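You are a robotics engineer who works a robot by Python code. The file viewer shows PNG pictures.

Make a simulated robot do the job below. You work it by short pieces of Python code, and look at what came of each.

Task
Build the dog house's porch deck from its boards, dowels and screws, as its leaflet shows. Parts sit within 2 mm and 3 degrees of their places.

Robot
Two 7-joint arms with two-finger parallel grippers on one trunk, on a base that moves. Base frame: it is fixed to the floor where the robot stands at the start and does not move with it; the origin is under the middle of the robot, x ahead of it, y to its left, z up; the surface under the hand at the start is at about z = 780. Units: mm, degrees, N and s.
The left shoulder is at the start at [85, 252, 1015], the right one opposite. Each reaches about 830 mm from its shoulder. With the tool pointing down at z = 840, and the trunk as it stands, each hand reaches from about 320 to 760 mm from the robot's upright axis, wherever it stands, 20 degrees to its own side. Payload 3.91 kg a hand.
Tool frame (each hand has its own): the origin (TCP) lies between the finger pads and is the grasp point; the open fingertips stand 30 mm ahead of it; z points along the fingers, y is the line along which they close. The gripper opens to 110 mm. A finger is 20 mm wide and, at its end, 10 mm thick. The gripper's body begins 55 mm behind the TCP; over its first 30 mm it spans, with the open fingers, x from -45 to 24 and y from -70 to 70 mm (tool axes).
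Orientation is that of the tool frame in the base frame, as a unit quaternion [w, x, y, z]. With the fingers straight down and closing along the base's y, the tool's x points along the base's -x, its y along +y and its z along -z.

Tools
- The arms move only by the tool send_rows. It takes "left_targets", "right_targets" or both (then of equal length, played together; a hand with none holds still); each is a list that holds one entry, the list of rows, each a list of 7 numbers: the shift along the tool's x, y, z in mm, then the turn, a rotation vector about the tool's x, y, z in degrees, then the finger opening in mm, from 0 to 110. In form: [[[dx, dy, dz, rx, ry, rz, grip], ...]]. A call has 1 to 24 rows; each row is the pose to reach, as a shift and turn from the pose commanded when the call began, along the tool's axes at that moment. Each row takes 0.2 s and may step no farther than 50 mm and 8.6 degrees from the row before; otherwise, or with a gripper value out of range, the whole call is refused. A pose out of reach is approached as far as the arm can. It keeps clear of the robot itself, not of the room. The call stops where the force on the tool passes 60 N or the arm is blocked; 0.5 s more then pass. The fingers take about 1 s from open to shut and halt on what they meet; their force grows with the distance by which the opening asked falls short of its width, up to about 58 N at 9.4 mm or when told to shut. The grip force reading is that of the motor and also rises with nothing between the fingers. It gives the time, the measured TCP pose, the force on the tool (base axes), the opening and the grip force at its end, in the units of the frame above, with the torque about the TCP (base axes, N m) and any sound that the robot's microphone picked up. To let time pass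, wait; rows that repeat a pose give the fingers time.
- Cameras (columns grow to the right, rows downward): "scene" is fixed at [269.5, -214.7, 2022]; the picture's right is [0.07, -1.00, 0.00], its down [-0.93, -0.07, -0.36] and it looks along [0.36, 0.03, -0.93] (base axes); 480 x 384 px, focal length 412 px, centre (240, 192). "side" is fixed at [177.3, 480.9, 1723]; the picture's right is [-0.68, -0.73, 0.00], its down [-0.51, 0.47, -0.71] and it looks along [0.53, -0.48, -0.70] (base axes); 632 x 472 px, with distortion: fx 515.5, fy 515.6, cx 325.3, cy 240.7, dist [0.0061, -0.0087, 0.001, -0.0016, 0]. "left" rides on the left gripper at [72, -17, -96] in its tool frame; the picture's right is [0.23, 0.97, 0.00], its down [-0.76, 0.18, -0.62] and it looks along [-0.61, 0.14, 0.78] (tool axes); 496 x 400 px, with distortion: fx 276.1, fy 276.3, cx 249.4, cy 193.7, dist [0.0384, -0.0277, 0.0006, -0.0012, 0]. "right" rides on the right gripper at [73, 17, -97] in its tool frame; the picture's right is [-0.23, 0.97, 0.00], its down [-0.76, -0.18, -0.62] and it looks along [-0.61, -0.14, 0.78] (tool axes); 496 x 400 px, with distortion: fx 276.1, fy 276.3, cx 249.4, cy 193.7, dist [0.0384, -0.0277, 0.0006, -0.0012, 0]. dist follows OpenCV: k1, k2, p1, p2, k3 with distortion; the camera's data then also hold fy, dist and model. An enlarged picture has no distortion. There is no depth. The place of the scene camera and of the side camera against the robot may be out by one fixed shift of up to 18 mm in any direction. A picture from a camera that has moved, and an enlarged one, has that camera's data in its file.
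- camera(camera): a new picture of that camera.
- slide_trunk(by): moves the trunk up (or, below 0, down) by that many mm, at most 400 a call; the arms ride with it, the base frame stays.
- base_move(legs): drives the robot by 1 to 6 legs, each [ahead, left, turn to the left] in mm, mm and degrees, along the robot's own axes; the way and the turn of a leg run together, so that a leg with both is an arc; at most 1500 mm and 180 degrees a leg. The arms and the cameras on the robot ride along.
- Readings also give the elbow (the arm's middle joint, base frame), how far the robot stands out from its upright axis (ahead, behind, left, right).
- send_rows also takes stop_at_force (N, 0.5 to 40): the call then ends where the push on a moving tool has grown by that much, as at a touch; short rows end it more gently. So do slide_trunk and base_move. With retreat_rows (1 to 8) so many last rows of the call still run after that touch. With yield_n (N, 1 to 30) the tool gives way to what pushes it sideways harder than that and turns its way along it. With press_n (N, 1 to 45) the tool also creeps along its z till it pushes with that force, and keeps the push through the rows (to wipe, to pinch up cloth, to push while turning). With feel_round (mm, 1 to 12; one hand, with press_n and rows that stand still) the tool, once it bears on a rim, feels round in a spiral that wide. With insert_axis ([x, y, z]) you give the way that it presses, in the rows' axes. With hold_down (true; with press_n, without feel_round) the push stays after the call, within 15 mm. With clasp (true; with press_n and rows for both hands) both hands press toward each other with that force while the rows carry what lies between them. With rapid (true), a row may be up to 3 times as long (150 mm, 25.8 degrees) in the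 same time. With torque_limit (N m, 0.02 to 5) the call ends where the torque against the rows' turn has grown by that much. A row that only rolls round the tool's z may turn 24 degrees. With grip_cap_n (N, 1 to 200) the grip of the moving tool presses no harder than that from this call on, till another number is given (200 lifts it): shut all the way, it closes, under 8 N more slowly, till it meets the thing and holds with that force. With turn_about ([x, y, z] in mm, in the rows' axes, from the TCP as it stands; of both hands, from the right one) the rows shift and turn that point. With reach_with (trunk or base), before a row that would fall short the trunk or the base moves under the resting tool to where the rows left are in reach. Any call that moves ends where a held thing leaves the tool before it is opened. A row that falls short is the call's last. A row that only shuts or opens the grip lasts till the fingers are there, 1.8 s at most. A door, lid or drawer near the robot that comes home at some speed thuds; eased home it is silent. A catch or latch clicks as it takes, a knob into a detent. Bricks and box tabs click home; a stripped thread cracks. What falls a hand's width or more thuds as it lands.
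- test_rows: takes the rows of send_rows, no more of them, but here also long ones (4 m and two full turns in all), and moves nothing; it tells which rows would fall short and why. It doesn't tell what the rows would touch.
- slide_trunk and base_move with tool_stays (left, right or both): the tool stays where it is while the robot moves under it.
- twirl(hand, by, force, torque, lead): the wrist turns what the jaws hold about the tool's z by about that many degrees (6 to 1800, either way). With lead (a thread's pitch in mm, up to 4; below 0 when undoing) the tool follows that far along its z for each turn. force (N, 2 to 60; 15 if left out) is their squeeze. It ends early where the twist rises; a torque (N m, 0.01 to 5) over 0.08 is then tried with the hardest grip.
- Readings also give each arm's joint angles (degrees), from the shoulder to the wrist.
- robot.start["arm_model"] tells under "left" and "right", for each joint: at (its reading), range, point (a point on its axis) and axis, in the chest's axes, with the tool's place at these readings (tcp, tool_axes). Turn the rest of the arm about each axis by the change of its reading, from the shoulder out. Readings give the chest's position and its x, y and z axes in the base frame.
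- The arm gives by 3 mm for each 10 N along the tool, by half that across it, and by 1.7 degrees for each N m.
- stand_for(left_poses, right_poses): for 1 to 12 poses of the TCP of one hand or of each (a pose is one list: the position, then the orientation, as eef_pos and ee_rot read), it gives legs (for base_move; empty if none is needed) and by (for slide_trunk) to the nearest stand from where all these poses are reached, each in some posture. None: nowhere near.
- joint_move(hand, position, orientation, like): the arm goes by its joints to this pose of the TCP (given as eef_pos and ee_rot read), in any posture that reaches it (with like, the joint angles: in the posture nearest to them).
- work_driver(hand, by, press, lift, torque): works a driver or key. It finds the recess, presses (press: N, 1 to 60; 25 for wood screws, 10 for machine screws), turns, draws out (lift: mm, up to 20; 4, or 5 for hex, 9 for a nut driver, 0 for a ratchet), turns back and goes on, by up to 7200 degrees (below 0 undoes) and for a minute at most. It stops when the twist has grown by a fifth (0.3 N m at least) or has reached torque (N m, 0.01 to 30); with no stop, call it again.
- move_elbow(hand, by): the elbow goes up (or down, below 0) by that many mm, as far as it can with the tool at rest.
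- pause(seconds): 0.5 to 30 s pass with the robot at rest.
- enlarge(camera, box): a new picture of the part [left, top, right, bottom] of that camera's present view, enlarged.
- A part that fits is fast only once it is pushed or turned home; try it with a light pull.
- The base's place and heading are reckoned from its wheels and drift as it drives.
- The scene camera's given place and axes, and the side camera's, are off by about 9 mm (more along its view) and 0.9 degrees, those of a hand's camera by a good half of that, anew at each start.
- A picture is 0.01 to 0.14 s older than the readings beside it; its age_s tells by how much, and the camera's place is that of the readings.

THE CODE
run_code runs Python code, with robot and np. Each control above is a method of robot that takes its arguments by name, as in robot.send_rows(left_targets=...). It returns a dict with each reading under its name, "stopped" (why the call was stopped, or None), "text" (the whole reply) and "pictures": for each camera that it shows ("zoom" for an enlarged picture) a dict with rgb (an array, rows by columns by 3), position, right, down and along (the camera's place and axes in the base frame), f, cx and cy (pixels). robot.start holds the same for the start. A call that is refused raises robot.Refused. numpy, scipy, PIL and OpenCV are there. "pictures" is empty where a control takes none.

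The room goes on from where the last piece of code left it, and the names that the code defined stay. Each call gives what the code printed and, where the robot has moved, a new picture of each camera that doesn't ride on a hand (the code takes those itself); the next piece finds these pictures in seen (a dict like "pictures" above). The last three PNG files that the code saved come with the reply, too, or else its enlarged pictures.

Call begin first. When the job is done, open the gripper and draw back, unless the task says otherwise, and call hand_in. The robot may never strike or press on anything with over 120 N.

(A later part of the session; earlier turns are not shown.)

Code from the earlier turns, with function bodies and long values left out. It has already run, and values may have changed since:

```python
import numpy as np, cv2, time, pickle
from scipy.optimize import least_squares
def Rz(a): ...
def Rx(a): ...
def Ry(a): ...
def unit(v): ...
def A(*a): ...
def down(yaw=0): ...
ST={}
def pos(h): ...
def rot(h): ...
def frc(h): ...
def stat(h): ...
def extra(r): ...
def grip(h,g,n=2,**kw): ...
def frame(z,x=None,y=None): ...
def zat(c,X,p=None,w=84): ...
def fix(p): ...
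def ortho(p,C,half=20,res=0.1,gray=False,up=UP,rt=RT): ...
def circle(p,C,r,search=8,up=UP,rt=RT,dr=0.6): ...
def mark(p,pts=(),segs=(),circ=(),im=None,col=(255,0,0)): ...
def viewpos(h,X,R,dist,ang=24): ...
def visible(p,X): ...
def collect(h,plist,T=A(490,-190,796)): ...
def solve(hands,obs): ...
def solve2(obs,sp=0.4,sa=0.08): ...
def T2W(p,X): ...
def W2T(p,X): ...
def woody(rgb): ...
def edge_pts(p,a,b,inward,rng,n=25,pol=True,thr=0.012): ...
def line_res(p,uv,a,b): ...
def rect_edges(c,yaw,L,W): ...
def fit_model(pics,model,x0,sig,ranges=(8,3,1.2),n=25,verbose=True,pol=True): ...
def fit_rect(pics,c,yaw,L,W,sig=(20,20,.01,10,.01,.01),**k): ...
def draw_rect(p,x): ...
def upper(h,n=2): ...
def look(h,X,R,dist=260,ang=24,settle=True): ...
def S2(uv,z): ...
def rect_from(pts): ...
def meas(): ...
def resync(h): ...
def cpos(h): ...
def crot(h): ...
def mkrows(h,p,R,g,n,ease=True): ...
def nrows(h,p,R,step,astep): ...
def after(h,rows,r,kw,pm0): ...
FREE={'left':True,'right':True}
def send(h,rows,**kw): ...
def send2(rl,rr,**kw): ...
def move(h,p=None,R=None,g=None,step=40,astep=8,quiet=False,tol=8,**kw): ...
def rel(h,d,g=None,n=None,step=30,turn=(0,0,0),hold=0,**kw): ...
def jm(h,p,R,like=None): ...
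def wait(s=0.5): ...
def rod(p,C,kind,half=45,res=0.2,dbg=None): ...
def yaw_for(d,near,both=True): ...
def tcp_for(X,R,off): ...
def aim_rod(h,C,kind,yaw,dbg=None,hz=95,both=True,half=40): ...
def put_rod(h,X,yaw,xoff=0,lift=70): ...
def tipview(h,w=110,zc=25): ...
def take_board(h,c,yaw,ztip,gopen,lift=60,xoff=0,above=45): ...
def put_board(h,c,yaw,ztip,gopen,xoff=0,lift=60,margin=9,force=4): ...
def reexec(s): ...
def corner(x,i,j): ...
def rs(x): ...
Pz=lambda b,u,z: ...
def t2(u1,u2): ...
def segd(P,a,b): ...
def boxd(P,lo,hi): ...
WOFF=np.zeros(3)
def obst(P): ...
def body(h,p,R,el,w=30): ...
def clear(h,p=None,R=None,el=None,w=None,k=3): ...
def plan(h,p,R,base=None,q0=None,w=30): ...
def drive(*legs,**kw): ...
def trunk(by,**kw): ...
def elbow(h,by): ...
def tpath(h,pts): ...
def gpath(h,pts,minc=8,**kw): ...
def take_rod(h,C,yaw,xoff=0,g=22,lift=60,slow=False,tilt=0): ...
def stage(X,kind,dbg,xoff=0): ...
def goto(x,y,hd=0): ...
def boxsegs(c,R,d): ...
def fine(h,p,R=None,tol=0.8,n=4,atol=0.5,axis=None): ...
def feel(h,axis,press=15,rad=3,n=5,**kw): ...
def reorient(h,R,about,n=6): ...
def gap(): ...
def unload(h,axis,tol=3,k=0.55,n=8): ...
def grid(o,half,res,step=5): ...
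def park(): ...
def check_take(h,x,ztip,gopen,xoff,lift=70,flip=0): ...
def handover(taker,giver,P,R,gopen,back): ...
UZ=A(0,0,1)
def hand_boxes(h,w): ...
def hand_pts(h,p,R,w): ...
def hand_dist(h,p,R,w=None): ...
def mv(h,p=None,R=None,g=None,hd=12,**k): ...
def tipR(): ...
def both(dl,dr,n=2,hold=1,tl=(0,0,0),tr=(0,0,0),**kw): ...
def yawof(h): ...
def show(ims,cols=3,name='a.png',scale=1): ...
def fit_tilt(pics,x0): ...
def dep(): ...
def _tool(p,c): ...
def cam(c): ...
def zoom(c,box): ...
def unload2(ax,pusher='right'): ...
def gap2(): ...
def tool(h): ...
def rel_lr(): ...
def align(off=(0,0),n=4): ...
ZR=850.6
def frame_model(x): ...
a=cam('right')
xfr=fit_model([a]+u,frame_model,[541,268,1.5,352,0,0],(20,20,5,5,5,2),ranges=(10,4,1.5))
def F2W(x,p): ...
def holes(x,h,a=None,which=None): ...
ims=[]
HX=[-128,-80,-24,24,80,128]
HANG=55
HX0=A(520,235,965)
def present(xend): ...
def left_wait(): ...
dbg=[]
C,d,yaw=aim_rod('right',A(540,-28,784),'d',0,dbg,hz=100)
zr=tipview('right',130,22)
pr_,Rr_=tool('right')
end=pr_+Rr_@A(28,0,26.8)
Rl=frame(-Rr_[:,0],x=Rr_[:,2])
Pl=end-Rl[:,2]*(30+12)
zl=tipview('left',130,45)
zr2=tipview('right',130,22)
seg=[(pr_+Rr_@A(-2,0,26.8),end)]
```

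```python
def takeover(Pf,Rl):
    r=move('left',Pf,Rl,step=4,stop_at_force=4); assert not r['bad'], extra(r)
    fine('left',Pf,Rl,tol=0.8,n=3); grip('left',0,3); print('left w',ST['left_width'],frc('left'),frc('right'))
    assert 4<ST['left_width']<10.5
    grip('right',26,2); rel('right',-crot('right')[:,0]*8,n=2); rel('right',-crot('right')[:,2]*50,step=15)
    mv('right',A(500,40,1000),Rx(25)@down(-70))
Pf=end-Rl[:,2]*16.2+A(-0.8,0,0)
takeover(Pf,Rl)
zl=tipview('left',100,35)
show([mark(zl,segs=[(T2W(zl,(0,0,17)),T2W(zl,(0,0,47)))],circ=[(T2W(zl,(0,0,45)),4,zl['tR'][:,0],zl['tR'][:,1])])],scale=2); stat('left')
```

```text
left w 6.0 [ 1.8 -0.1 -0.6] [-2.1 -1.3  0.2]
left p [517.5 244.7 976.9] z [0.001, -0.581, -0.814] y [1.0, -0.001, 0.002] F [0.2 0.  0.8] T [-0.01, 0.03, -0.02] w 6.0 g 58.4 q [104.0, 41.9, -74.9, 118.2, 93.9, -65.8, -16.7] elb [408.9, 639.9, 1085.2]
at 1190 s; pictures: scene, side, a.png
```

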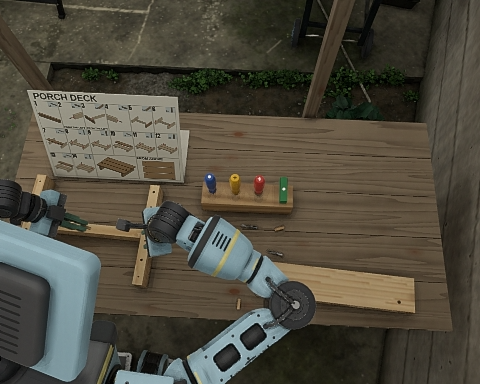

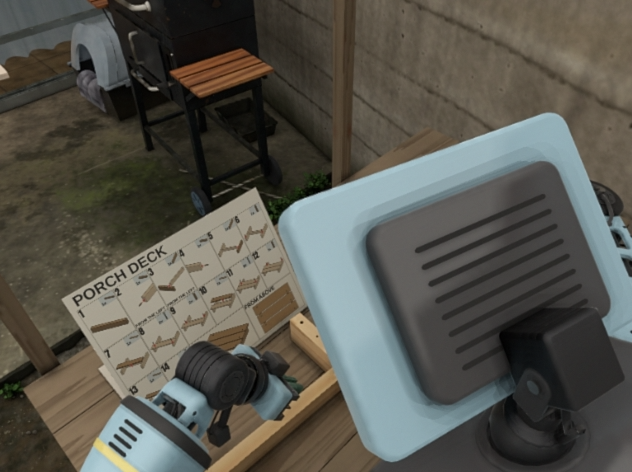

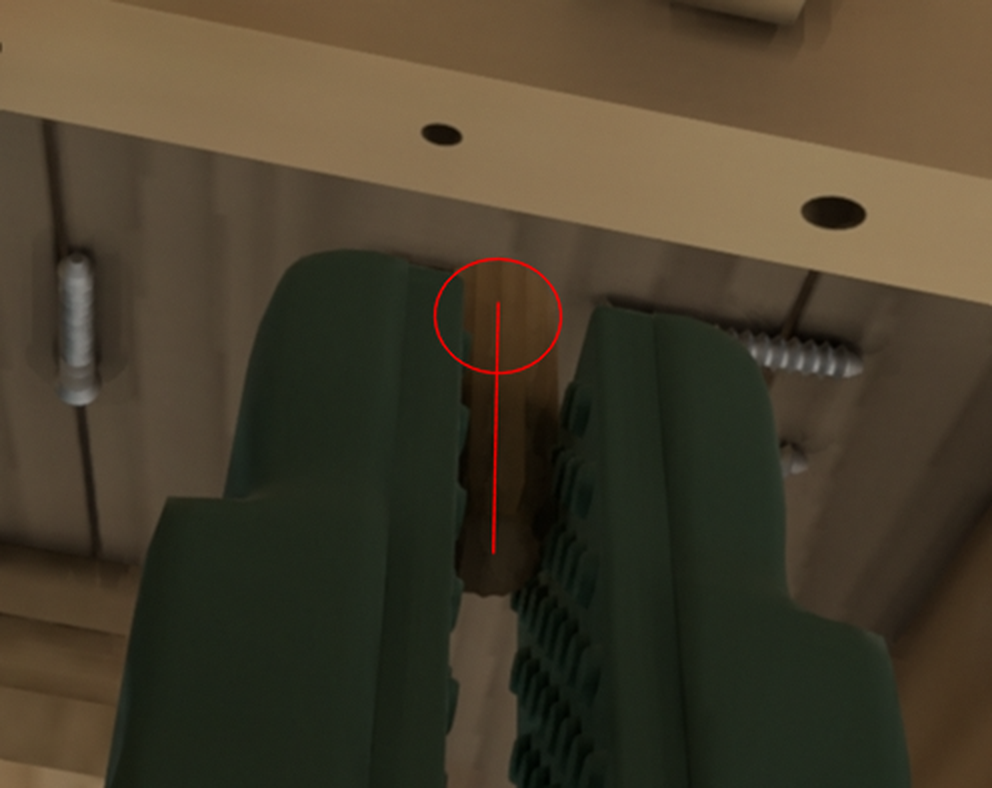

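```python
def aim_hole(h,X,R,tipz,r,dbg,above=22,tipxy=(0,0),n=3,tol=0.55):
    """servo the held rod's tip over the hole at X; gives the hole's place"""
    tip=A(tipxy[0],tipxy[1],tipz)
    mv(h,X-R@tip+A(0,0,above+45),R); mv(h,X-R@tip+A(0,0,above),R,step=20)
    for i in range(n+1):
        wait(); a=cam(h); z=zat(h,X,a,84)
        z['position']=z['position']+A(0,0,(pos(h)[2]-z['tp'][2])/2)
        C,rr,rms,sh=circle(z,X,r,7)
        if sh<0.5: dbg.append(z); raise RuntimeError('hole not found')
        e=C-T2W(z,tip); e[2]=0
        if np.linalg.norm(e)<tol or i==n: break
        rel(h,e*0.8,n=1,hold=1)
    dbg.append(mark(z,circ=[(C,rr)],pts=[T2W(z,tip)*A(1,1,0)+A(0,0,X[2])])); print('hole',C,round(rr,2),round(sh,2),'left to go',e[:2])
    return C,e
dbg=[]; TZD=47.
X=F2W(xfr,(-128,176,ZR)); R=down(-90)
mv('left',A(480,380,1010),R)
C,e=aim_hole('left',X,R,TZD,4,dbg); FREE['left']=False
rel('left',e+A(0,0,-17),n=6); r=rel('left',A(0,0,-12),n=12,stop_at_force=4)
def tipz(h,t): return (pos(h)+rot(h)@A(0,0,t))
print(tipz('left',TZD)-C,frc('left'),r['stopped'] is not None)
dbg.append(tipview('left',84,45)); show(dbg,scale=1.5)
```

```text
hole [408.17 440.86 850.6 ] 3.96 1.0 left to go [0.4  0.14]
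[ 1.43 -2.56 -4.5 ] [-0.1 -0.1 -3.1] True
at 1200 s; pictures: scene, side, a.png
```

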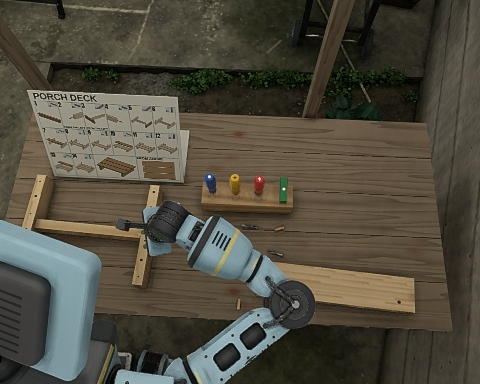

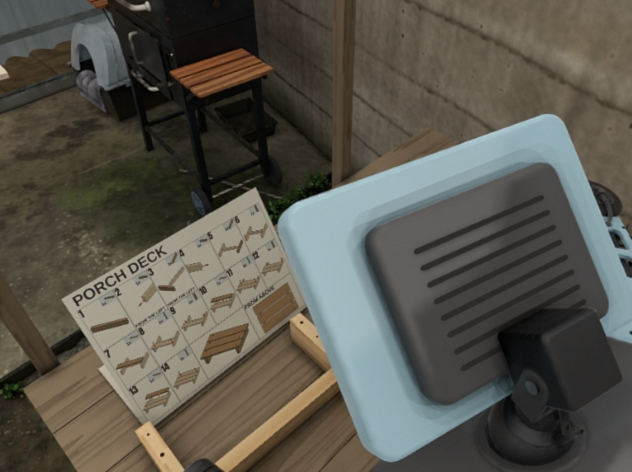

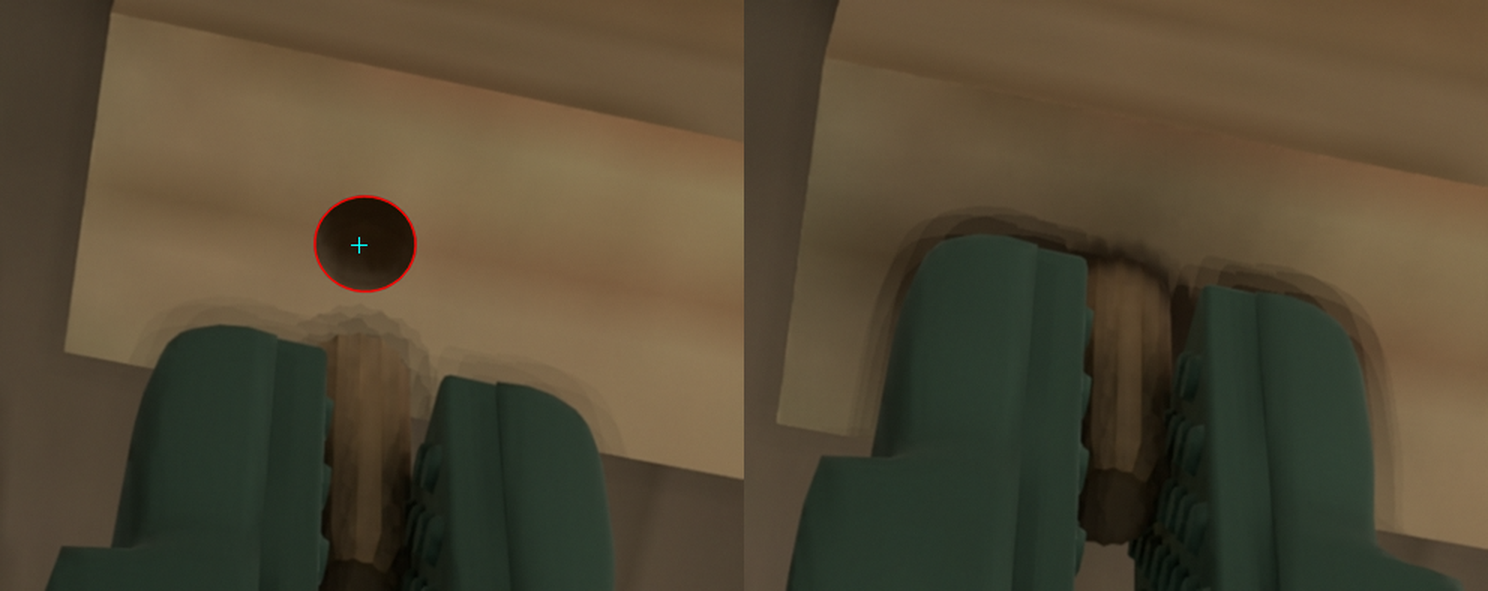

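```python
def push_down(h,zt,fmax,zmin,stepmm=2.0,n=20,verbose=True,lat=0.1):
    log=[]
    for i in range(n):
        f=frc(h); l=np.where(np.abs(f)>2.5,f,0)*A(lat,lat,0)
        r=rel(h,np.clip(l,-.6,.6)+A(0,0,-stepmm),n=2,hold=1); log.append((round(float(tipz(h,zt)[2]-ZR),1),round(float(frc(h)[2]))))
        x=extra(r)
        if 'sound' in x or 'click' in x or r['stopped']: print(x)
        if frc(h)[2]>fmax or tipz(h,zt)[2]<zmin or r['stopped']: break
    if verbose: print(log,frc(h))
def unload_z(h,tol=2.5):
    for i in range(8):
        f=frc(h)[2]
        if f<tol: break
        rel(h,A(0,0,min(f*0.27,8)),n=2,hold=1)
def seat_dowel(h,C,R,zt,dbg):
    push_down(h,zt,20,ZR-12); unload_z(h); grip(h,24,2); FREE[h]=True
    top=tipz(h,zt-30)[2]; mv(h,A(C[0],C[1],top+30+8),R,step=10); grip(h,0,2)
    fine(h,A(C[0],C[1],top+30+8),R); FREE[h]=False
    r=rel(h,A(0,0,-16),n=12,stop_at_force=3); print('top at',tipz(h,30)[2]-ZR)
    push_down(h,30,50,ZR+6,2.0,lat=0); unload_z(h); print('home at',tipz(h,30)[2]-ZR)
    FREE[h]=True; rel(h,A(0,0,45),step=15,g=40); wait(); z=zat(h,C+A(0,0,5),None,84); dbg.append(z); return z
dbg=[]; z=seat_dowel('left',C,R,TZD,dbg)
o=ortho(z,C,20,0.08,up=UZ,rt=z['tR'][:,1]); show([z,grid(o*1.4,20,0.08)],scale=1.3)
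```

```text
[(-4.7, 2), (-4.8, 5), (-4.9, 8), (-6.3, 11), (-7.7, 13), (-8.1, 16), (-11.0, 19), (-10.5, 22)] [-2.1  2.9 21.6]
top at 18.800299664974546
[(18.7, 6), (18.6, 11), (18.6, 16), (18.5, 21), (16.5, 24), (16.8, 27), (16.1, 29), (15.8, 30), (12.7, 34), (12.3, 36), (11.6, 39), (10.1, 40), (10.6, 42), (10.1, 51)] [-5.   8.2 50.7]
home at 10.000060017945316
at 1229 s; pictures: scene, side, a.png
```

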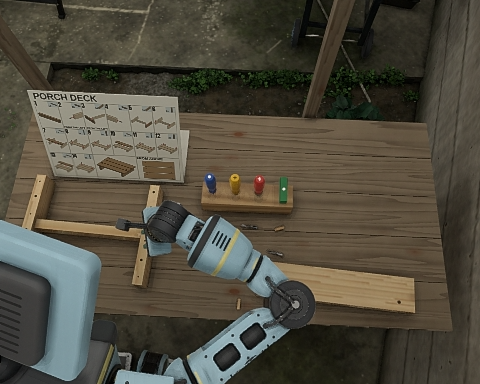

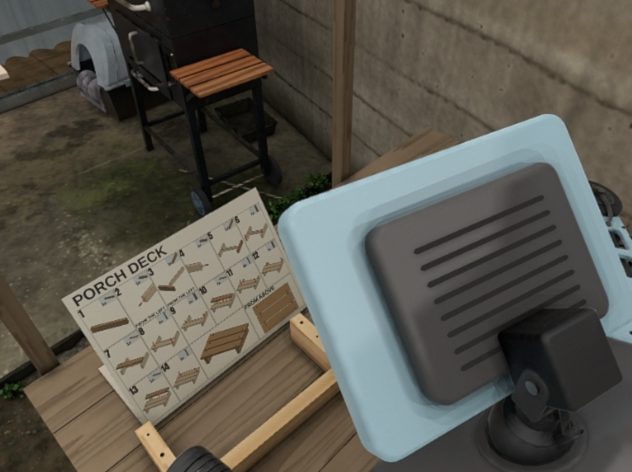

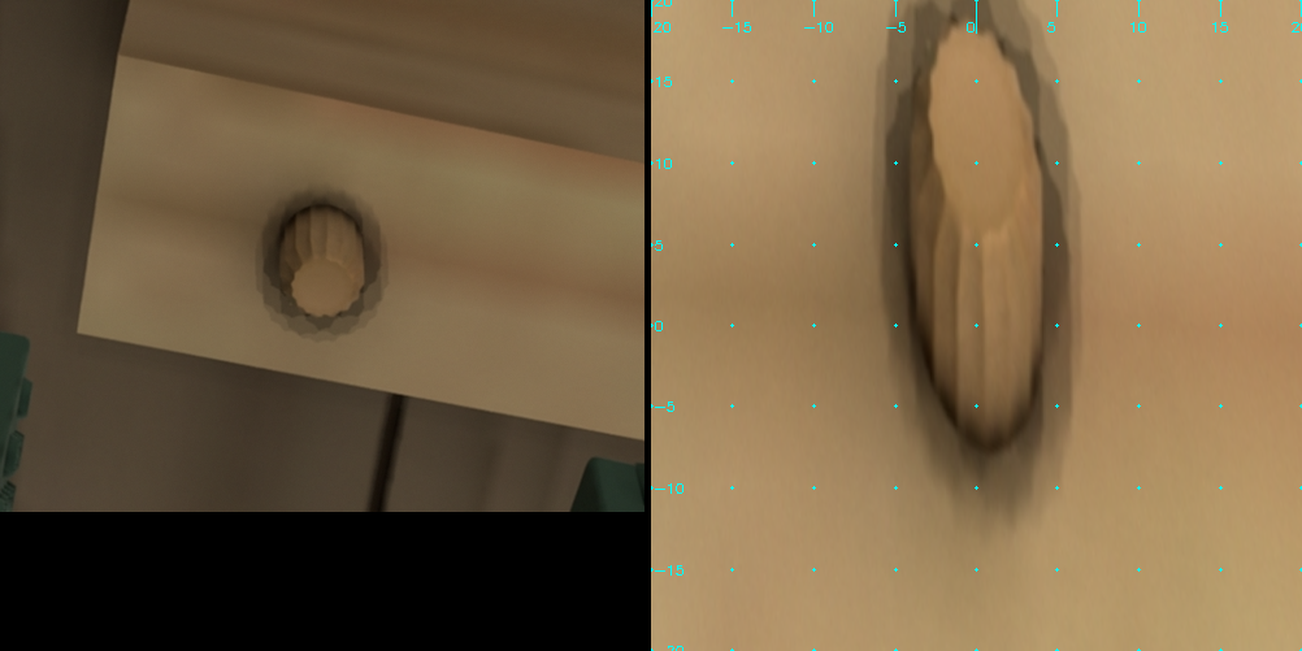

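```python
def fetch_rod(Csrc,kind,y0,dbg,xoff,xend,depth,both_=True):
    if pos('left')[2]<950: rel('left',A(0,0,960-pos('left')[2]),step=25)
    left_wait()
    mv('right',A(Csrc[0],min(Csrc[1],0),985),down(y0))
    C,d,yaw=aim_rod('right',A(Csrc[0],Csrc[1],784),kind,y0,dbg,hz=100,both=both_); print(C,d,yaw,clear('right'))
    assert abs(yaw-y0)<45
    take_rod('right',C,yaw,xoff=xoff,lift=150)
    Rr=present(xend)
    pr_,Rr_=tool('right'); end=pr_+Rr_@A(xend,0,26.8); Rl=frame(-Rr_[:,0],x=Rr_[:,2])
    Pl=end-Rl[:,2]*(30+12); mv('left',Pl-Rl[:,2]*30,Rl); mv('left',Pl,Rl,step=10); fine('left',Pl,Rl)
    zl=tipview('left',130,45); dbg.append(mark(zl,segs=[(pr_+Rr_@A(0,0,26.8),end)]))
    return end-Rl[:,2]*(30-depth),Rl
def set_dowel(s,i,dbg,yaw=-90):
    zl=tipview('left',100,35); dbg.append(mark(zl,segs=[(T2W(zl,(0,0,17)),T2W(zl,(0,0,47)))],circ=[(T2W(zl,(0,0,45)),4,zl['tR'][:,0],zl['tR'][:,1])]))
    X=F2W(xfr,(HX[i],s*176,ZR)); R=down(yaw)
    if s<0: mv('right',A(470,-170,1020),down(-20))
    mv('left',A(500,280,1010),R)
    C,e=aim_hole('left',X,R,TZD,4,dbg); FREE['left']=False
    rel('left',e+A(0,0,-17),n=6); r=rel('left',A(0,0,-12),n=12,stop_at_force=4)
    d=tipz('left',TZD)-C; print('first touch',d,frc('left'))
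    if d[2]>-2.5:
        feel('left',A(0,0,-1),14,3); d=tipz('left',TZD)-C; print('after feel',d,rot('left')[:,2])
        assert d[2]<-3.5
    return seat_dowel('left',C,R,TZD,dbg)
dbg=[]
Pf,Rl=fetch_rod((536,-73),'d',0,dbg,12,27.3,13.6)
takeover(Pf,Rl)
set_dowel(-1,1,dbg); show(dbg,3,scale=1.2)
```

```text
[538.65 -75.61 784.  ] [-1.   -0.03  0.  ] 1.7049144199195576 [(94, 'blue', 'hand'), (102, 'yellow', 'hand'), (116, 'rack', 'hand')]
took right touch z 809.3 w 6.0 6.0 g 58.0 F [ 0.3  0.7 -0.2]
left w 5.7 [2.5 1.3 0.1] [-1.3  0.8  0.1]
hole [465.77  88.17 850.6 ] 3.97 1.0 left to go [0.26 0.  ]
first touch [ 0.49 -1.2  -5.1 ] [-1.   1.3 -0.5]
[(-5.3, 5), (-6.4, 5), (-5.7, 8), (-7.5, 11), (-8.6, 13), (-11.4, 14), (-11.9, 18), (-12.7, 20)] [-0.5  3.6 19.8]
top at 18.40012003577067
[(18.4, 4), (18.3, 9), (18.2, 14), (18.2, 18), (19.4, 21), (19.0, 22), (16.1, 25), (14.9, 28), (14.0, 30), (13.2, 32), (13.1, 34), (11.3, 38), (10.8, 40), (10.0, 41), (9.7, 44), (9.6, 48), (9.6, 50)] [ 0.9  8.5 50.2]
home at 9.100239732219165
at 1310 s; pictures: scene, side, a.png
```

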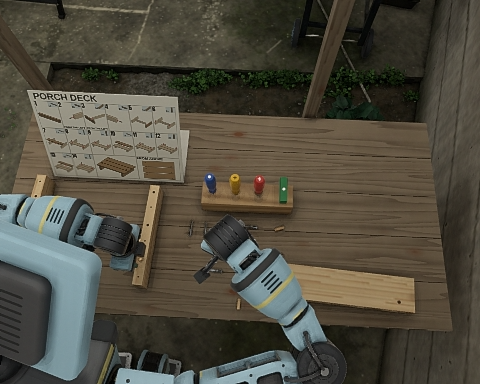

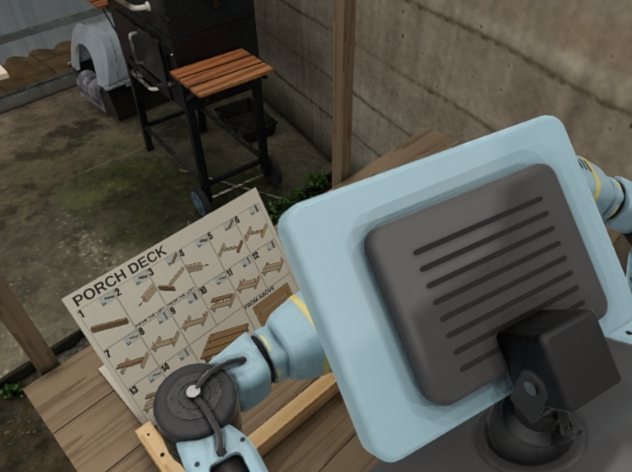

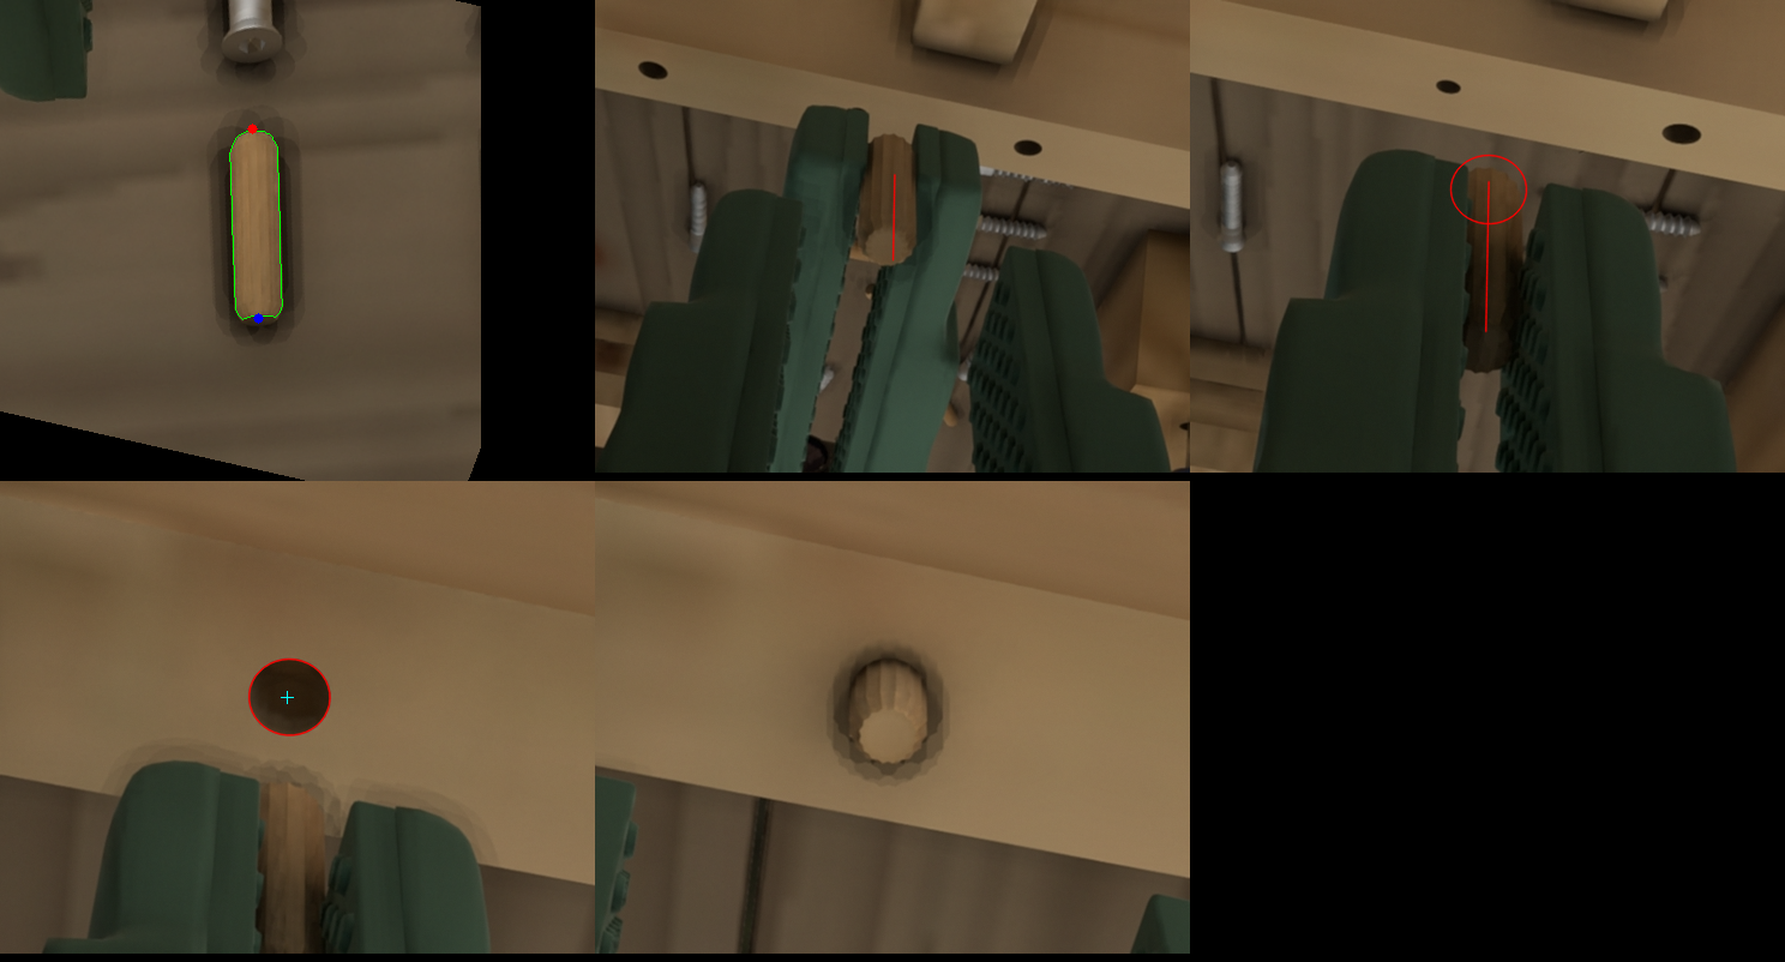

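```python
mv('left',A(450,300,1000),down(-90)); mv('left',A(440,470,1030),down(-90),g=110)
def find_plank(zt,guess):
    look('right',A(guess[0],guess[1],zt),down(0)@Ry(10),360); pr=upper('right')
    x=fit_rect(pr,A(guess[0],guess[1],zt),guess[2],440,96,sig=(20,20,5,10,.01,.01),ranges=(12,5,2,1))
    return x,pr
mv('right',A(450,-300,1030),down(0),g=110)
xp,pr=find_plank(834,(462,-471,90))
a=cam('right')
for s in(1,-1):
    X=xp[:3]+Rz(xp[3])@A(s*176,-s*24,0)
    if visible(a,X):
        z=zat('right',X,a); o=circle(z,X,5.5,5); print(Rz(-xp[3])@(o[0]-xp[:3]),o[1:])
show([draw_rect(p,xp) for p in pr],2,scale=1.5)
```

```text
fit [ 465.68 -471.56  835.19   90.57  440.     96.  ] n [27, 20, 25, 25] med 0.06
[176.   -24.09   0.  ] (np.float64(5.447234437145232), 0.035660598225902174, np.float64(0.8194444444444444))
[-175.95   23.99    0.  ] (np.float64(5.409095838121432), 0.04971892364654573, np.float64(0.9166666666666666))
at 1318 s; pictures: scene, side, a.png
```

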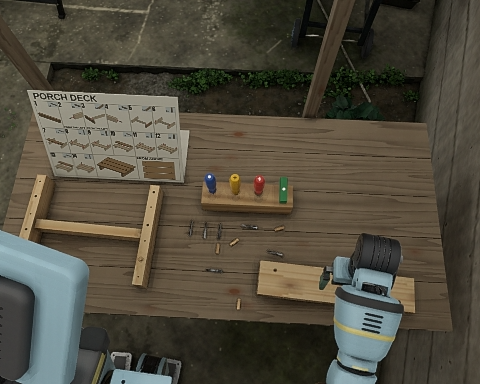

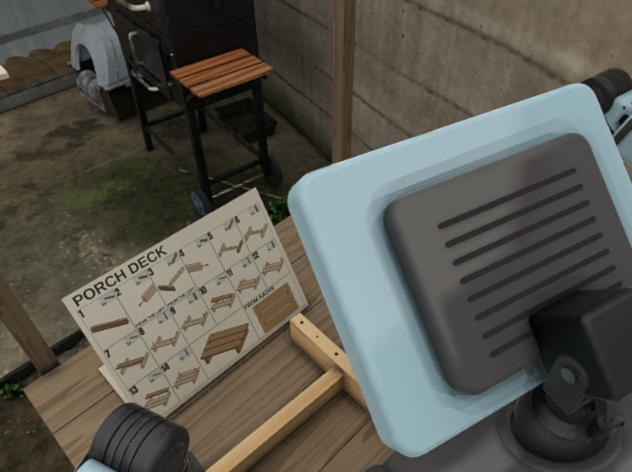

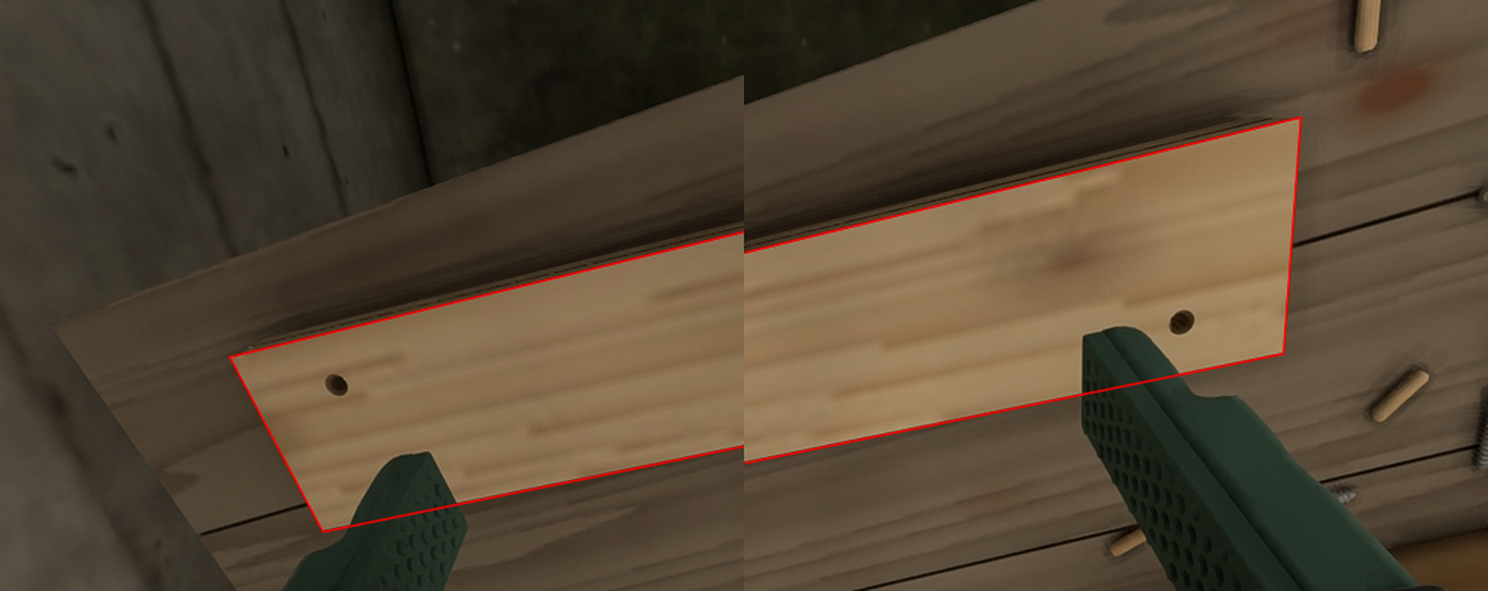

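```python
def carry_plank(xp,ztop,depth,k):
    take_board('right',A(xp[0],xp[1],ztop),xp[3],ztop-depth,108,lift=0)
    pg,Rg=tool('right'); PT=Rg.T@(A(xp[0],xp[1],ztop)-pg); PT[1]=0
    rel('right',A(0,0,6),n=4); wait(); print('lifted',frc('right'),ST['right_wrist_torque'],ST['right_width'],'top in tool',PT)
    assert frc('right')[2]<-1.5
    return PT
def over_frame(PT,k,gap=14):
    c=F2W(xfr,(-104+104*k,0,ZR+18+gap)); R=down(90+xfr[2])
    mv('right',A(cpos('right')[0],cpos('right')[1],940),step=15); mv('right',A(c[0],0,945),R,step=25); mv('right',c-R@PT+A(0,0,30),R,step=25); mv('right',c-R@PT,R,step=8); FREE['right']=False
    fine('right',c-R@PT,R,atol=0.25)
def plank_model(x):
    R_=Rz(x[3])@Rx(x[4])@Ry(x[5]); c=np.array(x[:3]); P=lambda i,j:c+R_@A(i*48,j*220,0)
    return [(P(1,0.1),P(1,1),-R_[:,0]),(P(-1,0.1),P(-1,1),R_[:,0]),(P(-1,1),P(1,1),-R_[:,1])]
def frame_left(h,a,idx,x):
    """frame pose from holes of the left runner"""
    Pm=[];Pw=[]
    for i in idx:
        X=F2W(x,(HX[i],176,ZR))
        if not visible(a,X): continue
        z=zat(h,X,a); C,r,rms,sh=circle(z,X,4 if i%2==0 else 2.5,5)
        if sh>0.8: Pm.append((HX[i],176)); Pw.append(C[:2])
    return Pm,Pw
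PT=carry_plank(xp,834.5,12,0)
over_frame(PT,0); stat('right')
Rv=down(-90+xfr[2])@Ry(8)
mv('left',A(470,455,1020),Rv); wait(); print(hand_dist('left',pos('left'),rot('left')))
a=cam('left'); u=upper('left')
pg,Rg=tool('right'); c0=pg+Rg@PT
xq=fit_model([a]+u,plank_model,[*c0,xfr[2],0,0],(5,5,3,2,1,.01),ranges=(5,2,1))
print(c0,frame_left('left',a,range(2,6),xfr))
show([mark(p,segs=[e[:2] for e in plank_model(xq)+frame_model(xfr)]) for p in [a]+u],scale=1.25)
```

```text
gripped w 94.5 F [-0.3 -0.2  0.9] [ 464.4 -471.1  853.4]
lifted [ 0.1  0.1 -3.8] [0.04, 0.02, 0.01] 94.5 top in tool [ 0.85  0.   18.86]
right p [438.  262.8 900.9] z [0.0, -0.0, -1.0] y [-1.0, -0.025, 0.0] F [-0.3 -0.7 -4.2] T [-0.03, 0.01, -0.02] w 94.5 g 57.8 q [96.3, 1.8, -87.5, 101.9, 73.3, -95.3, 7.3] elb [454.2, -47.0, 1069.8]
76.25853174366304
fit [436.54 263.04 884.79   1.63  -0.22   0.  ] n [51, 30, 52] med 0.1
[436.08 261.93 882.25] ([(-24, 176), (24, 176), (80, 176), (128, 176)], [array([513.18, 442.02]), array([561.38, 443.35]), array([617.64, 444.87]), array([665.89, 446.14])])
at 1343 s; pictures: scene, side, a.png
```

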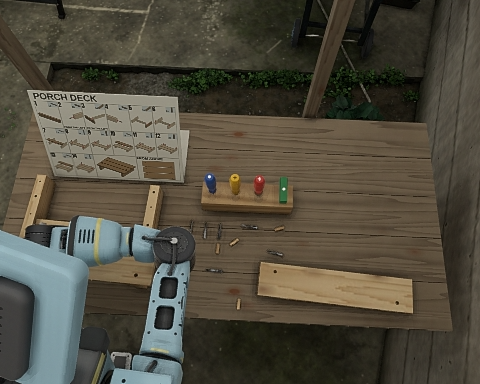

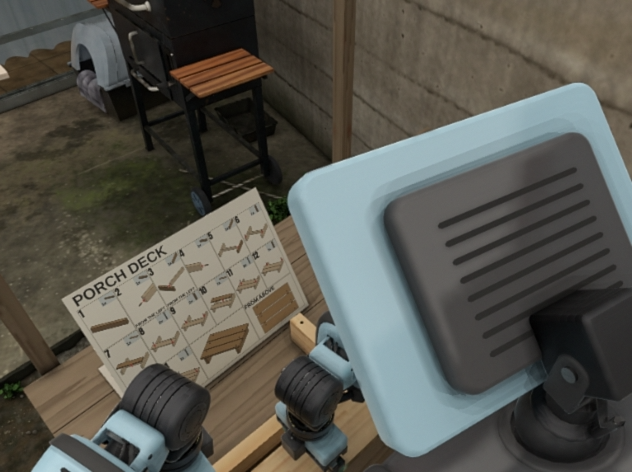

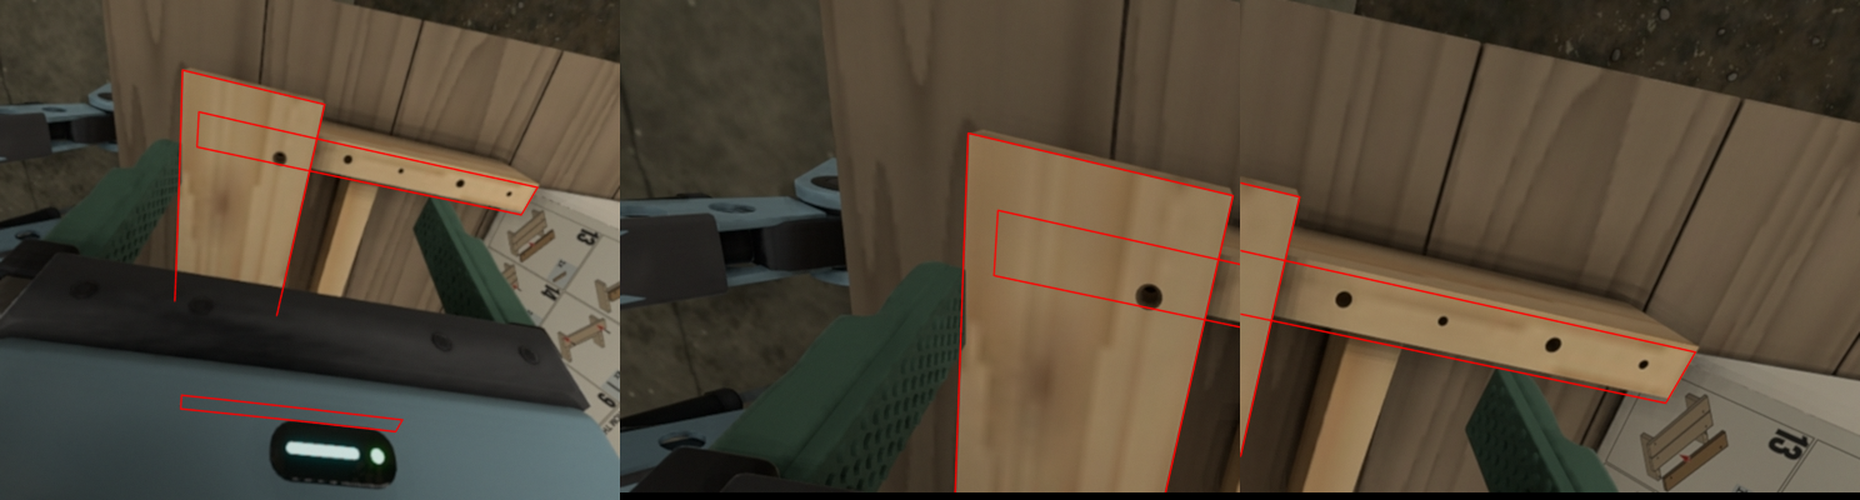

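```python
def rel_plank(k,PT,idx,keep=None):
    a=cam('left'); rays=[]
    for i in idx:
        X=F2W(xfr,(HX[i],176,ZR)) if not isinstance(i,tuple) else F2W(xfr,(i[0],176,ZR+18.2))
        if not visible(a,X): continue
        z=zat('left',X,a); C,r,rms,sh=circle(z,X,(4 if i%2==0 else 2.5) if not isinstance(i,tuple) else 5.5,5)
        if sh>0.75: rays.append((A(HX[i],176,0),z['position'],unit(C-z['position'])))
    def rs(x): return np.concatenate([np.cross(A(x[0],x[1],x[3])+Rz(x[2])@m-o,d) for m,o,d in rays]+[[(x[3]-ZR)*0.03]])
    xf_=least_squares(rs,[*xfr[:3],ZR]).x
    pg,Rg=tool('right'); c0=pg+Rg@PT; R0=Rz(xfr[2])
    pics=[zat('left',c0+R0@A(0,195,0),a,170),zat('left',c0+R0@A(0,90,0),a,150)]
    xq=fit_model(pics,plank_model,[*c0,np.degrees(np.arctan2(Rg[0,0],-Rg[1,0])),0,0],(5,5,5,2,1,.01),ranges=(4,1.5,.8),verbose=False)
    R_=Rz(xq[3])@Rx(xq[4]); out=[]
    for s in(1,-1):
        Hw=xq[:3]+R_@A(-24*s,176*s,-18.2); out.append(Rz(-xf_[2])@(Hw-A(xf_[0],xf_[1],xf_[3]))-A(-104+104*k-24*s,176*s,0))
    if keep is not None: keep+= [mark(p,segs=[e[:2] for e in plank_model(xq)]) for p in pics]
    return np.array(out),xf_
def servo_plank(k,PT,idx,meas=None,n=6,tol=0.55,gap=13):
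    for it in range(n):
        E,xf_=(meas or rel_plank)(k,PT,idx); print('L',E[0],'R',E[1],'frame',xf_,frc('right'))
        if np.abs(E[:,:2]).max()<tol and abs(E[0,2]-E[1,2])<1.5: break
        m=E.mean(0); dyaw=np.degrees((E[0,0]-E[1,0])/352); dt=-np.degrees((E[0,2]-E[1,2])/352)
        rel('right',Rz(xfr[2])@A(-m[0],-m[1],np.clip(gap-m[2],-2,2)*0.7)*0.7,turn=(dt*0.6,0,dyaw*0.7),n=1,hold=1); wait()
    return E
E=servo_plank(0,PT,range(2,6))
```

```text
L [-1.32 -1.49 13.14] R [-1.04 -1.45 12.92] frame [541.62 267.12   1.55 852.03] [ 0.3 -0.7 -3.5]
L [-1.23 -0.55 13.89] R [-0.81 -0.49 13.72] frame [541.54 267.07   1.53 852.13] [ 0.2 -0.2 -2.8]
L [ 0.89 -0.4  12.72] R [ 1.38 -0.33 12.67] frame [541.64 267.08   1.53 852.12] [ 0.3 -0.1 -3.7]
L [-0.07 -0.47 12.49] R [ 0.39 -0.4  12.41] frame [541.54 267.09   1.53 852.1 ] [ 0.1 -0.4 -2.9]
at 1346 s; pictures: scene, side, 1867_zoom.png, 1869_zoom.png, 1870_zoom.png
```

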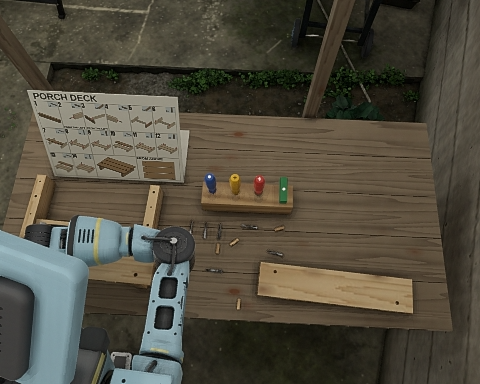

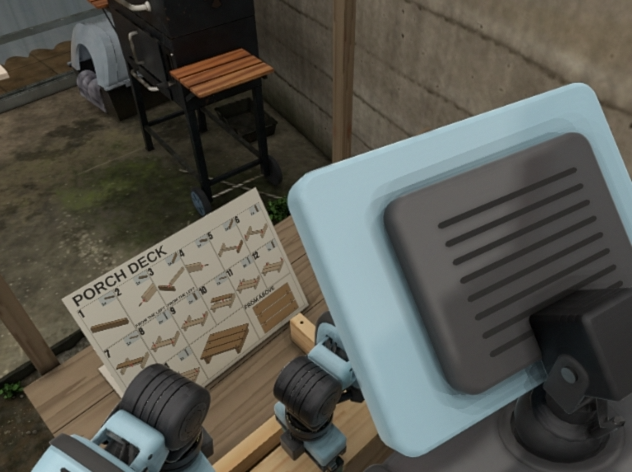

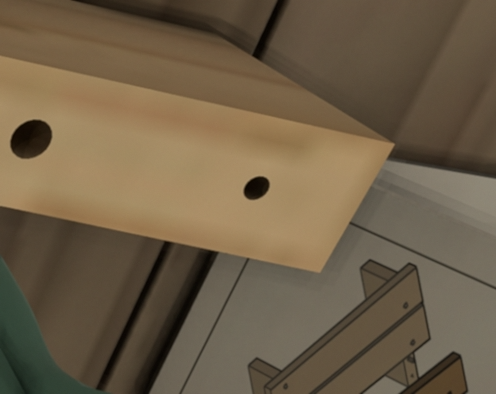

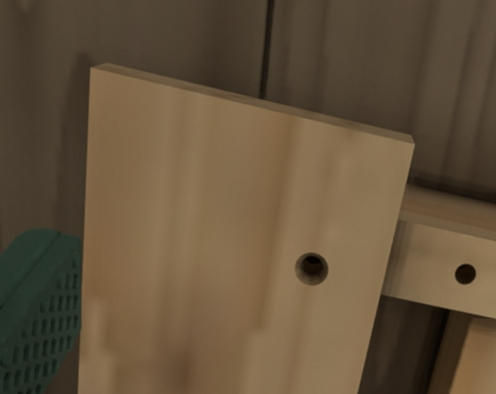

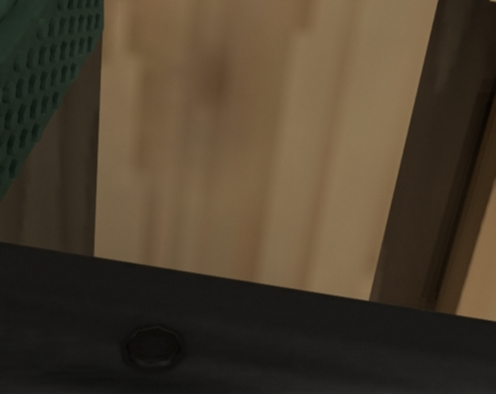

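```python
def lower_plank(k,PT,idx,fmax=8,hmin=4.5,meas=None):
    for i in range(10):
        E,_=(meas or rel_plank)(k,PT,idx); f=frc('right'); print('L',E[0],'R',E[1],f,ST['right_wrist_torque'])
        if f[2]>fmax or E[:,2].mean()<hmin: break
        m=E.mean(0); c=-0.5*m[:2]*(m[2]>9.5)*(np.abs(m[:2])>0.4)
        rel('right',Rz(xfr[2])@A(c[0],c[1],-1.6),n=2,hold=1); wait()
    return E
E=lower_plank(0,PT,range(2,6))
```

```text
L [-0.07 -0.46 12.5 ] R [ 0.39 -0.4  12.37] [ 0.1 -0.4 -2.9] [-0.01, -0.01, 0.0]
L [ 0.05 -0.44 11.39] R [ 0.36 -0.4  11.28] [ 0.3  0.4 -2.9] [0.02, 0.0, 0.0]
L [-0.19 -0.5  10.13] R [ 0.17 -0.45  9.98] [ 0.5 -0.3 -3.2] [0.03, 0.03, 0.0]
L [-0.05 -0.36  8.56] R [ 0.35 -0.31  8.22] [-1.1  0.3 -3.7] [0.02, -0.04, 0.02]
L [-0.34 -0.34  6.86] R [ 0.06 -0.29  6.82] [ 0.3 -0.1 -2.9] [0.03, -0.01, 0.01]
L [-0.2  -0.22  5.12] R [-0.39 -0.25  5.65] [ 0.2 -0.5 -3.9] [0.0, 0.01, -0.01]
L [-0.25 -0.26  5.2 ] R [-0.35 -0.27  5.72] [ 0.3 -0.7  0.3] [0.0, -0.01, -0.03]
L [-0.19 -0.19  4.3 ] R [-0.48 -0.22  4.96] [ 0.2 -2.7  2.2] [-0.02, -0.01, -0.02]
L [-0.17 -0.27  3.47] R [-0.36 -0.29  4.09] [ 0.3 -3.7  6. ] [0.02, 0.03, -0.01]
at 1356 s; pictures: scene, side, 1956_zoom.png, 1958_zoom.png, 1959_zoom.png
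```

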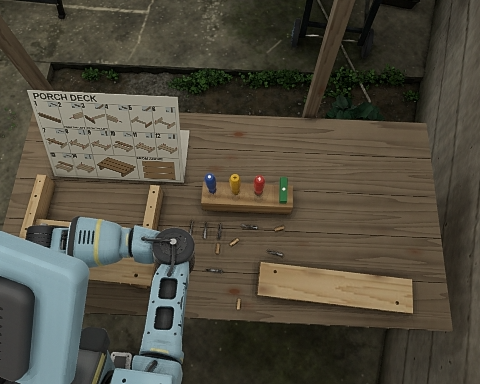

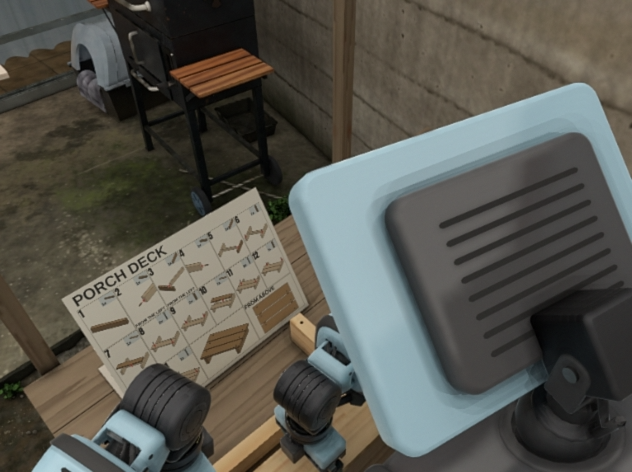

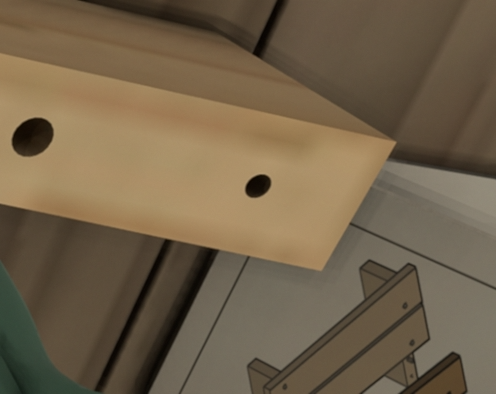

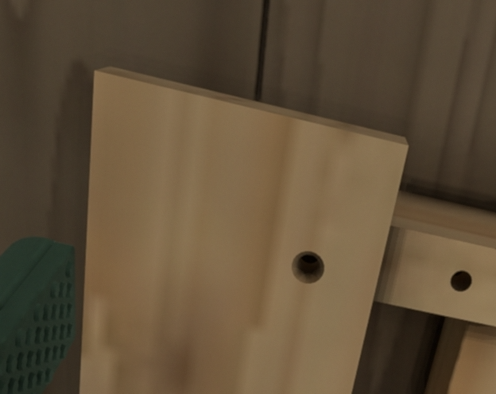

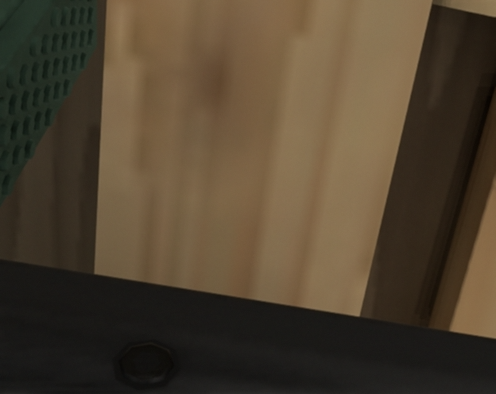

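```python
ZP=ZR+18.2
def press_plank(k,fmax=44):
    Rl=down(-90+xfr[2]); Rr=down(90+xfr[2])
    Xl=F2W(xfr,(-104+104*k-20,176,ZP)); Xr=F2W(xfr,(-104+104*k+20,-176,ZP))
    mv('right',Xr+A(0,0,70),Rr,g=0); mv('left',Xl+A(0,0,70),Rl,g=0)
    for h,X in(('right',Xr),('left',Xl)):
        mv(h,X+A(0,0,30+14),step=10); FREE[h]=False; rel(h,A(0,0,-18),n=14,stop_at_force=3)
    log=[]
    for i in range(22):
        fl,fr=frc('left'),frc('right'); d={}
        for h,f in(('left',fl),('right',fr)):
            d[h]=A(*np.clip(np.where(np.abs(f[:2])>4,f[:2],0)*0.05,-.4,.4),-2.0 if f[2]<fmax else 0)
        if fl[2]>fmax and fr[2]>fmax: break
        r=both(d['left'],d['right']); log.append((round(float(tipz('left',30)[2]-ZP),1),round(float(frc('left')[2])),round(float(tipz('right',30)[2]-ZP),1),round(float(frc('right')[2]))))
        if r['stopped']: print(extra(r)); break
    print(log,frc('left'),frc('right'))
    for i in range(8):
        if max(frc('left')[2],frc('right')[2])<2.5: break
        both(A(0,0,np.clip(frc('left')[2]*.27,0,6)),A(0,0,np.clip(frc('right')[2]*.27,0,6)))
    both(A(0,0,50),A(0,0,50),n=4,hold=0); FREE['left']=FREE['right']=True
def release_plank():
    unload_z('right',0); grip('right',108,2); FREE['right']=True; rel('right',A(0,0,12),n=3); rel('right',A(0,0,40),step=20)
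def seam(h,k,s,ims):
    X=F2W(xfr,(-104+104*k,s*190,ZR)); R=Rz(xfr[2])@Rx(-40*s)@down(-90*s)
    look(h,X+A(0,s*10,5),R,230,ang=26); z=zat(h,X+A(0,s*10,5),None,150); ims.append(z['rgb']*1.2)
release_plank(); press_plank(0)
ims=[]; seam('left',0,1,ims); stat('left'); mv('left',A(460,480,1000),down(-90))
show(ims,scale=2)
```

```text
[(4.0, 4, 4.4, 4), (4.2, 8, 4.6, 7), (2.5, 11, 3.2, 9), (0.5, 14, 3.1, 10), (0.1, 15, 0.8, 14), (-1.6, 19, -0.4, 16), (-1.7, 22, -0.9, 18), (-1.7, 25, -0.6, 23), (-1.7, 31, -0.6, 25), (-1.7, 38, -0.7, 28), (-1.7, 43, -0.7, 33), (-1.7, 47, -0.7, 41), (-1.7, 46, -0.7, 45)] [-0.4  3.5 46.2] [-2.1 -1.6 45.4]
left p [429.2 554.1 921.6] z [0.017, -0.643, -0.765] y [1.0, 0.027, -0.001] F [0.  0.6 0. ] T [-0.04, 0.0, -0.01] w 0.3 g 39.1 q [92.1, 93.2, -88.1, 117.2, 123.8, -59.2, -81.2] elb [147.3, 773.4, 1164.2]
at 1390 s; pictures: scene, side, a.png
```

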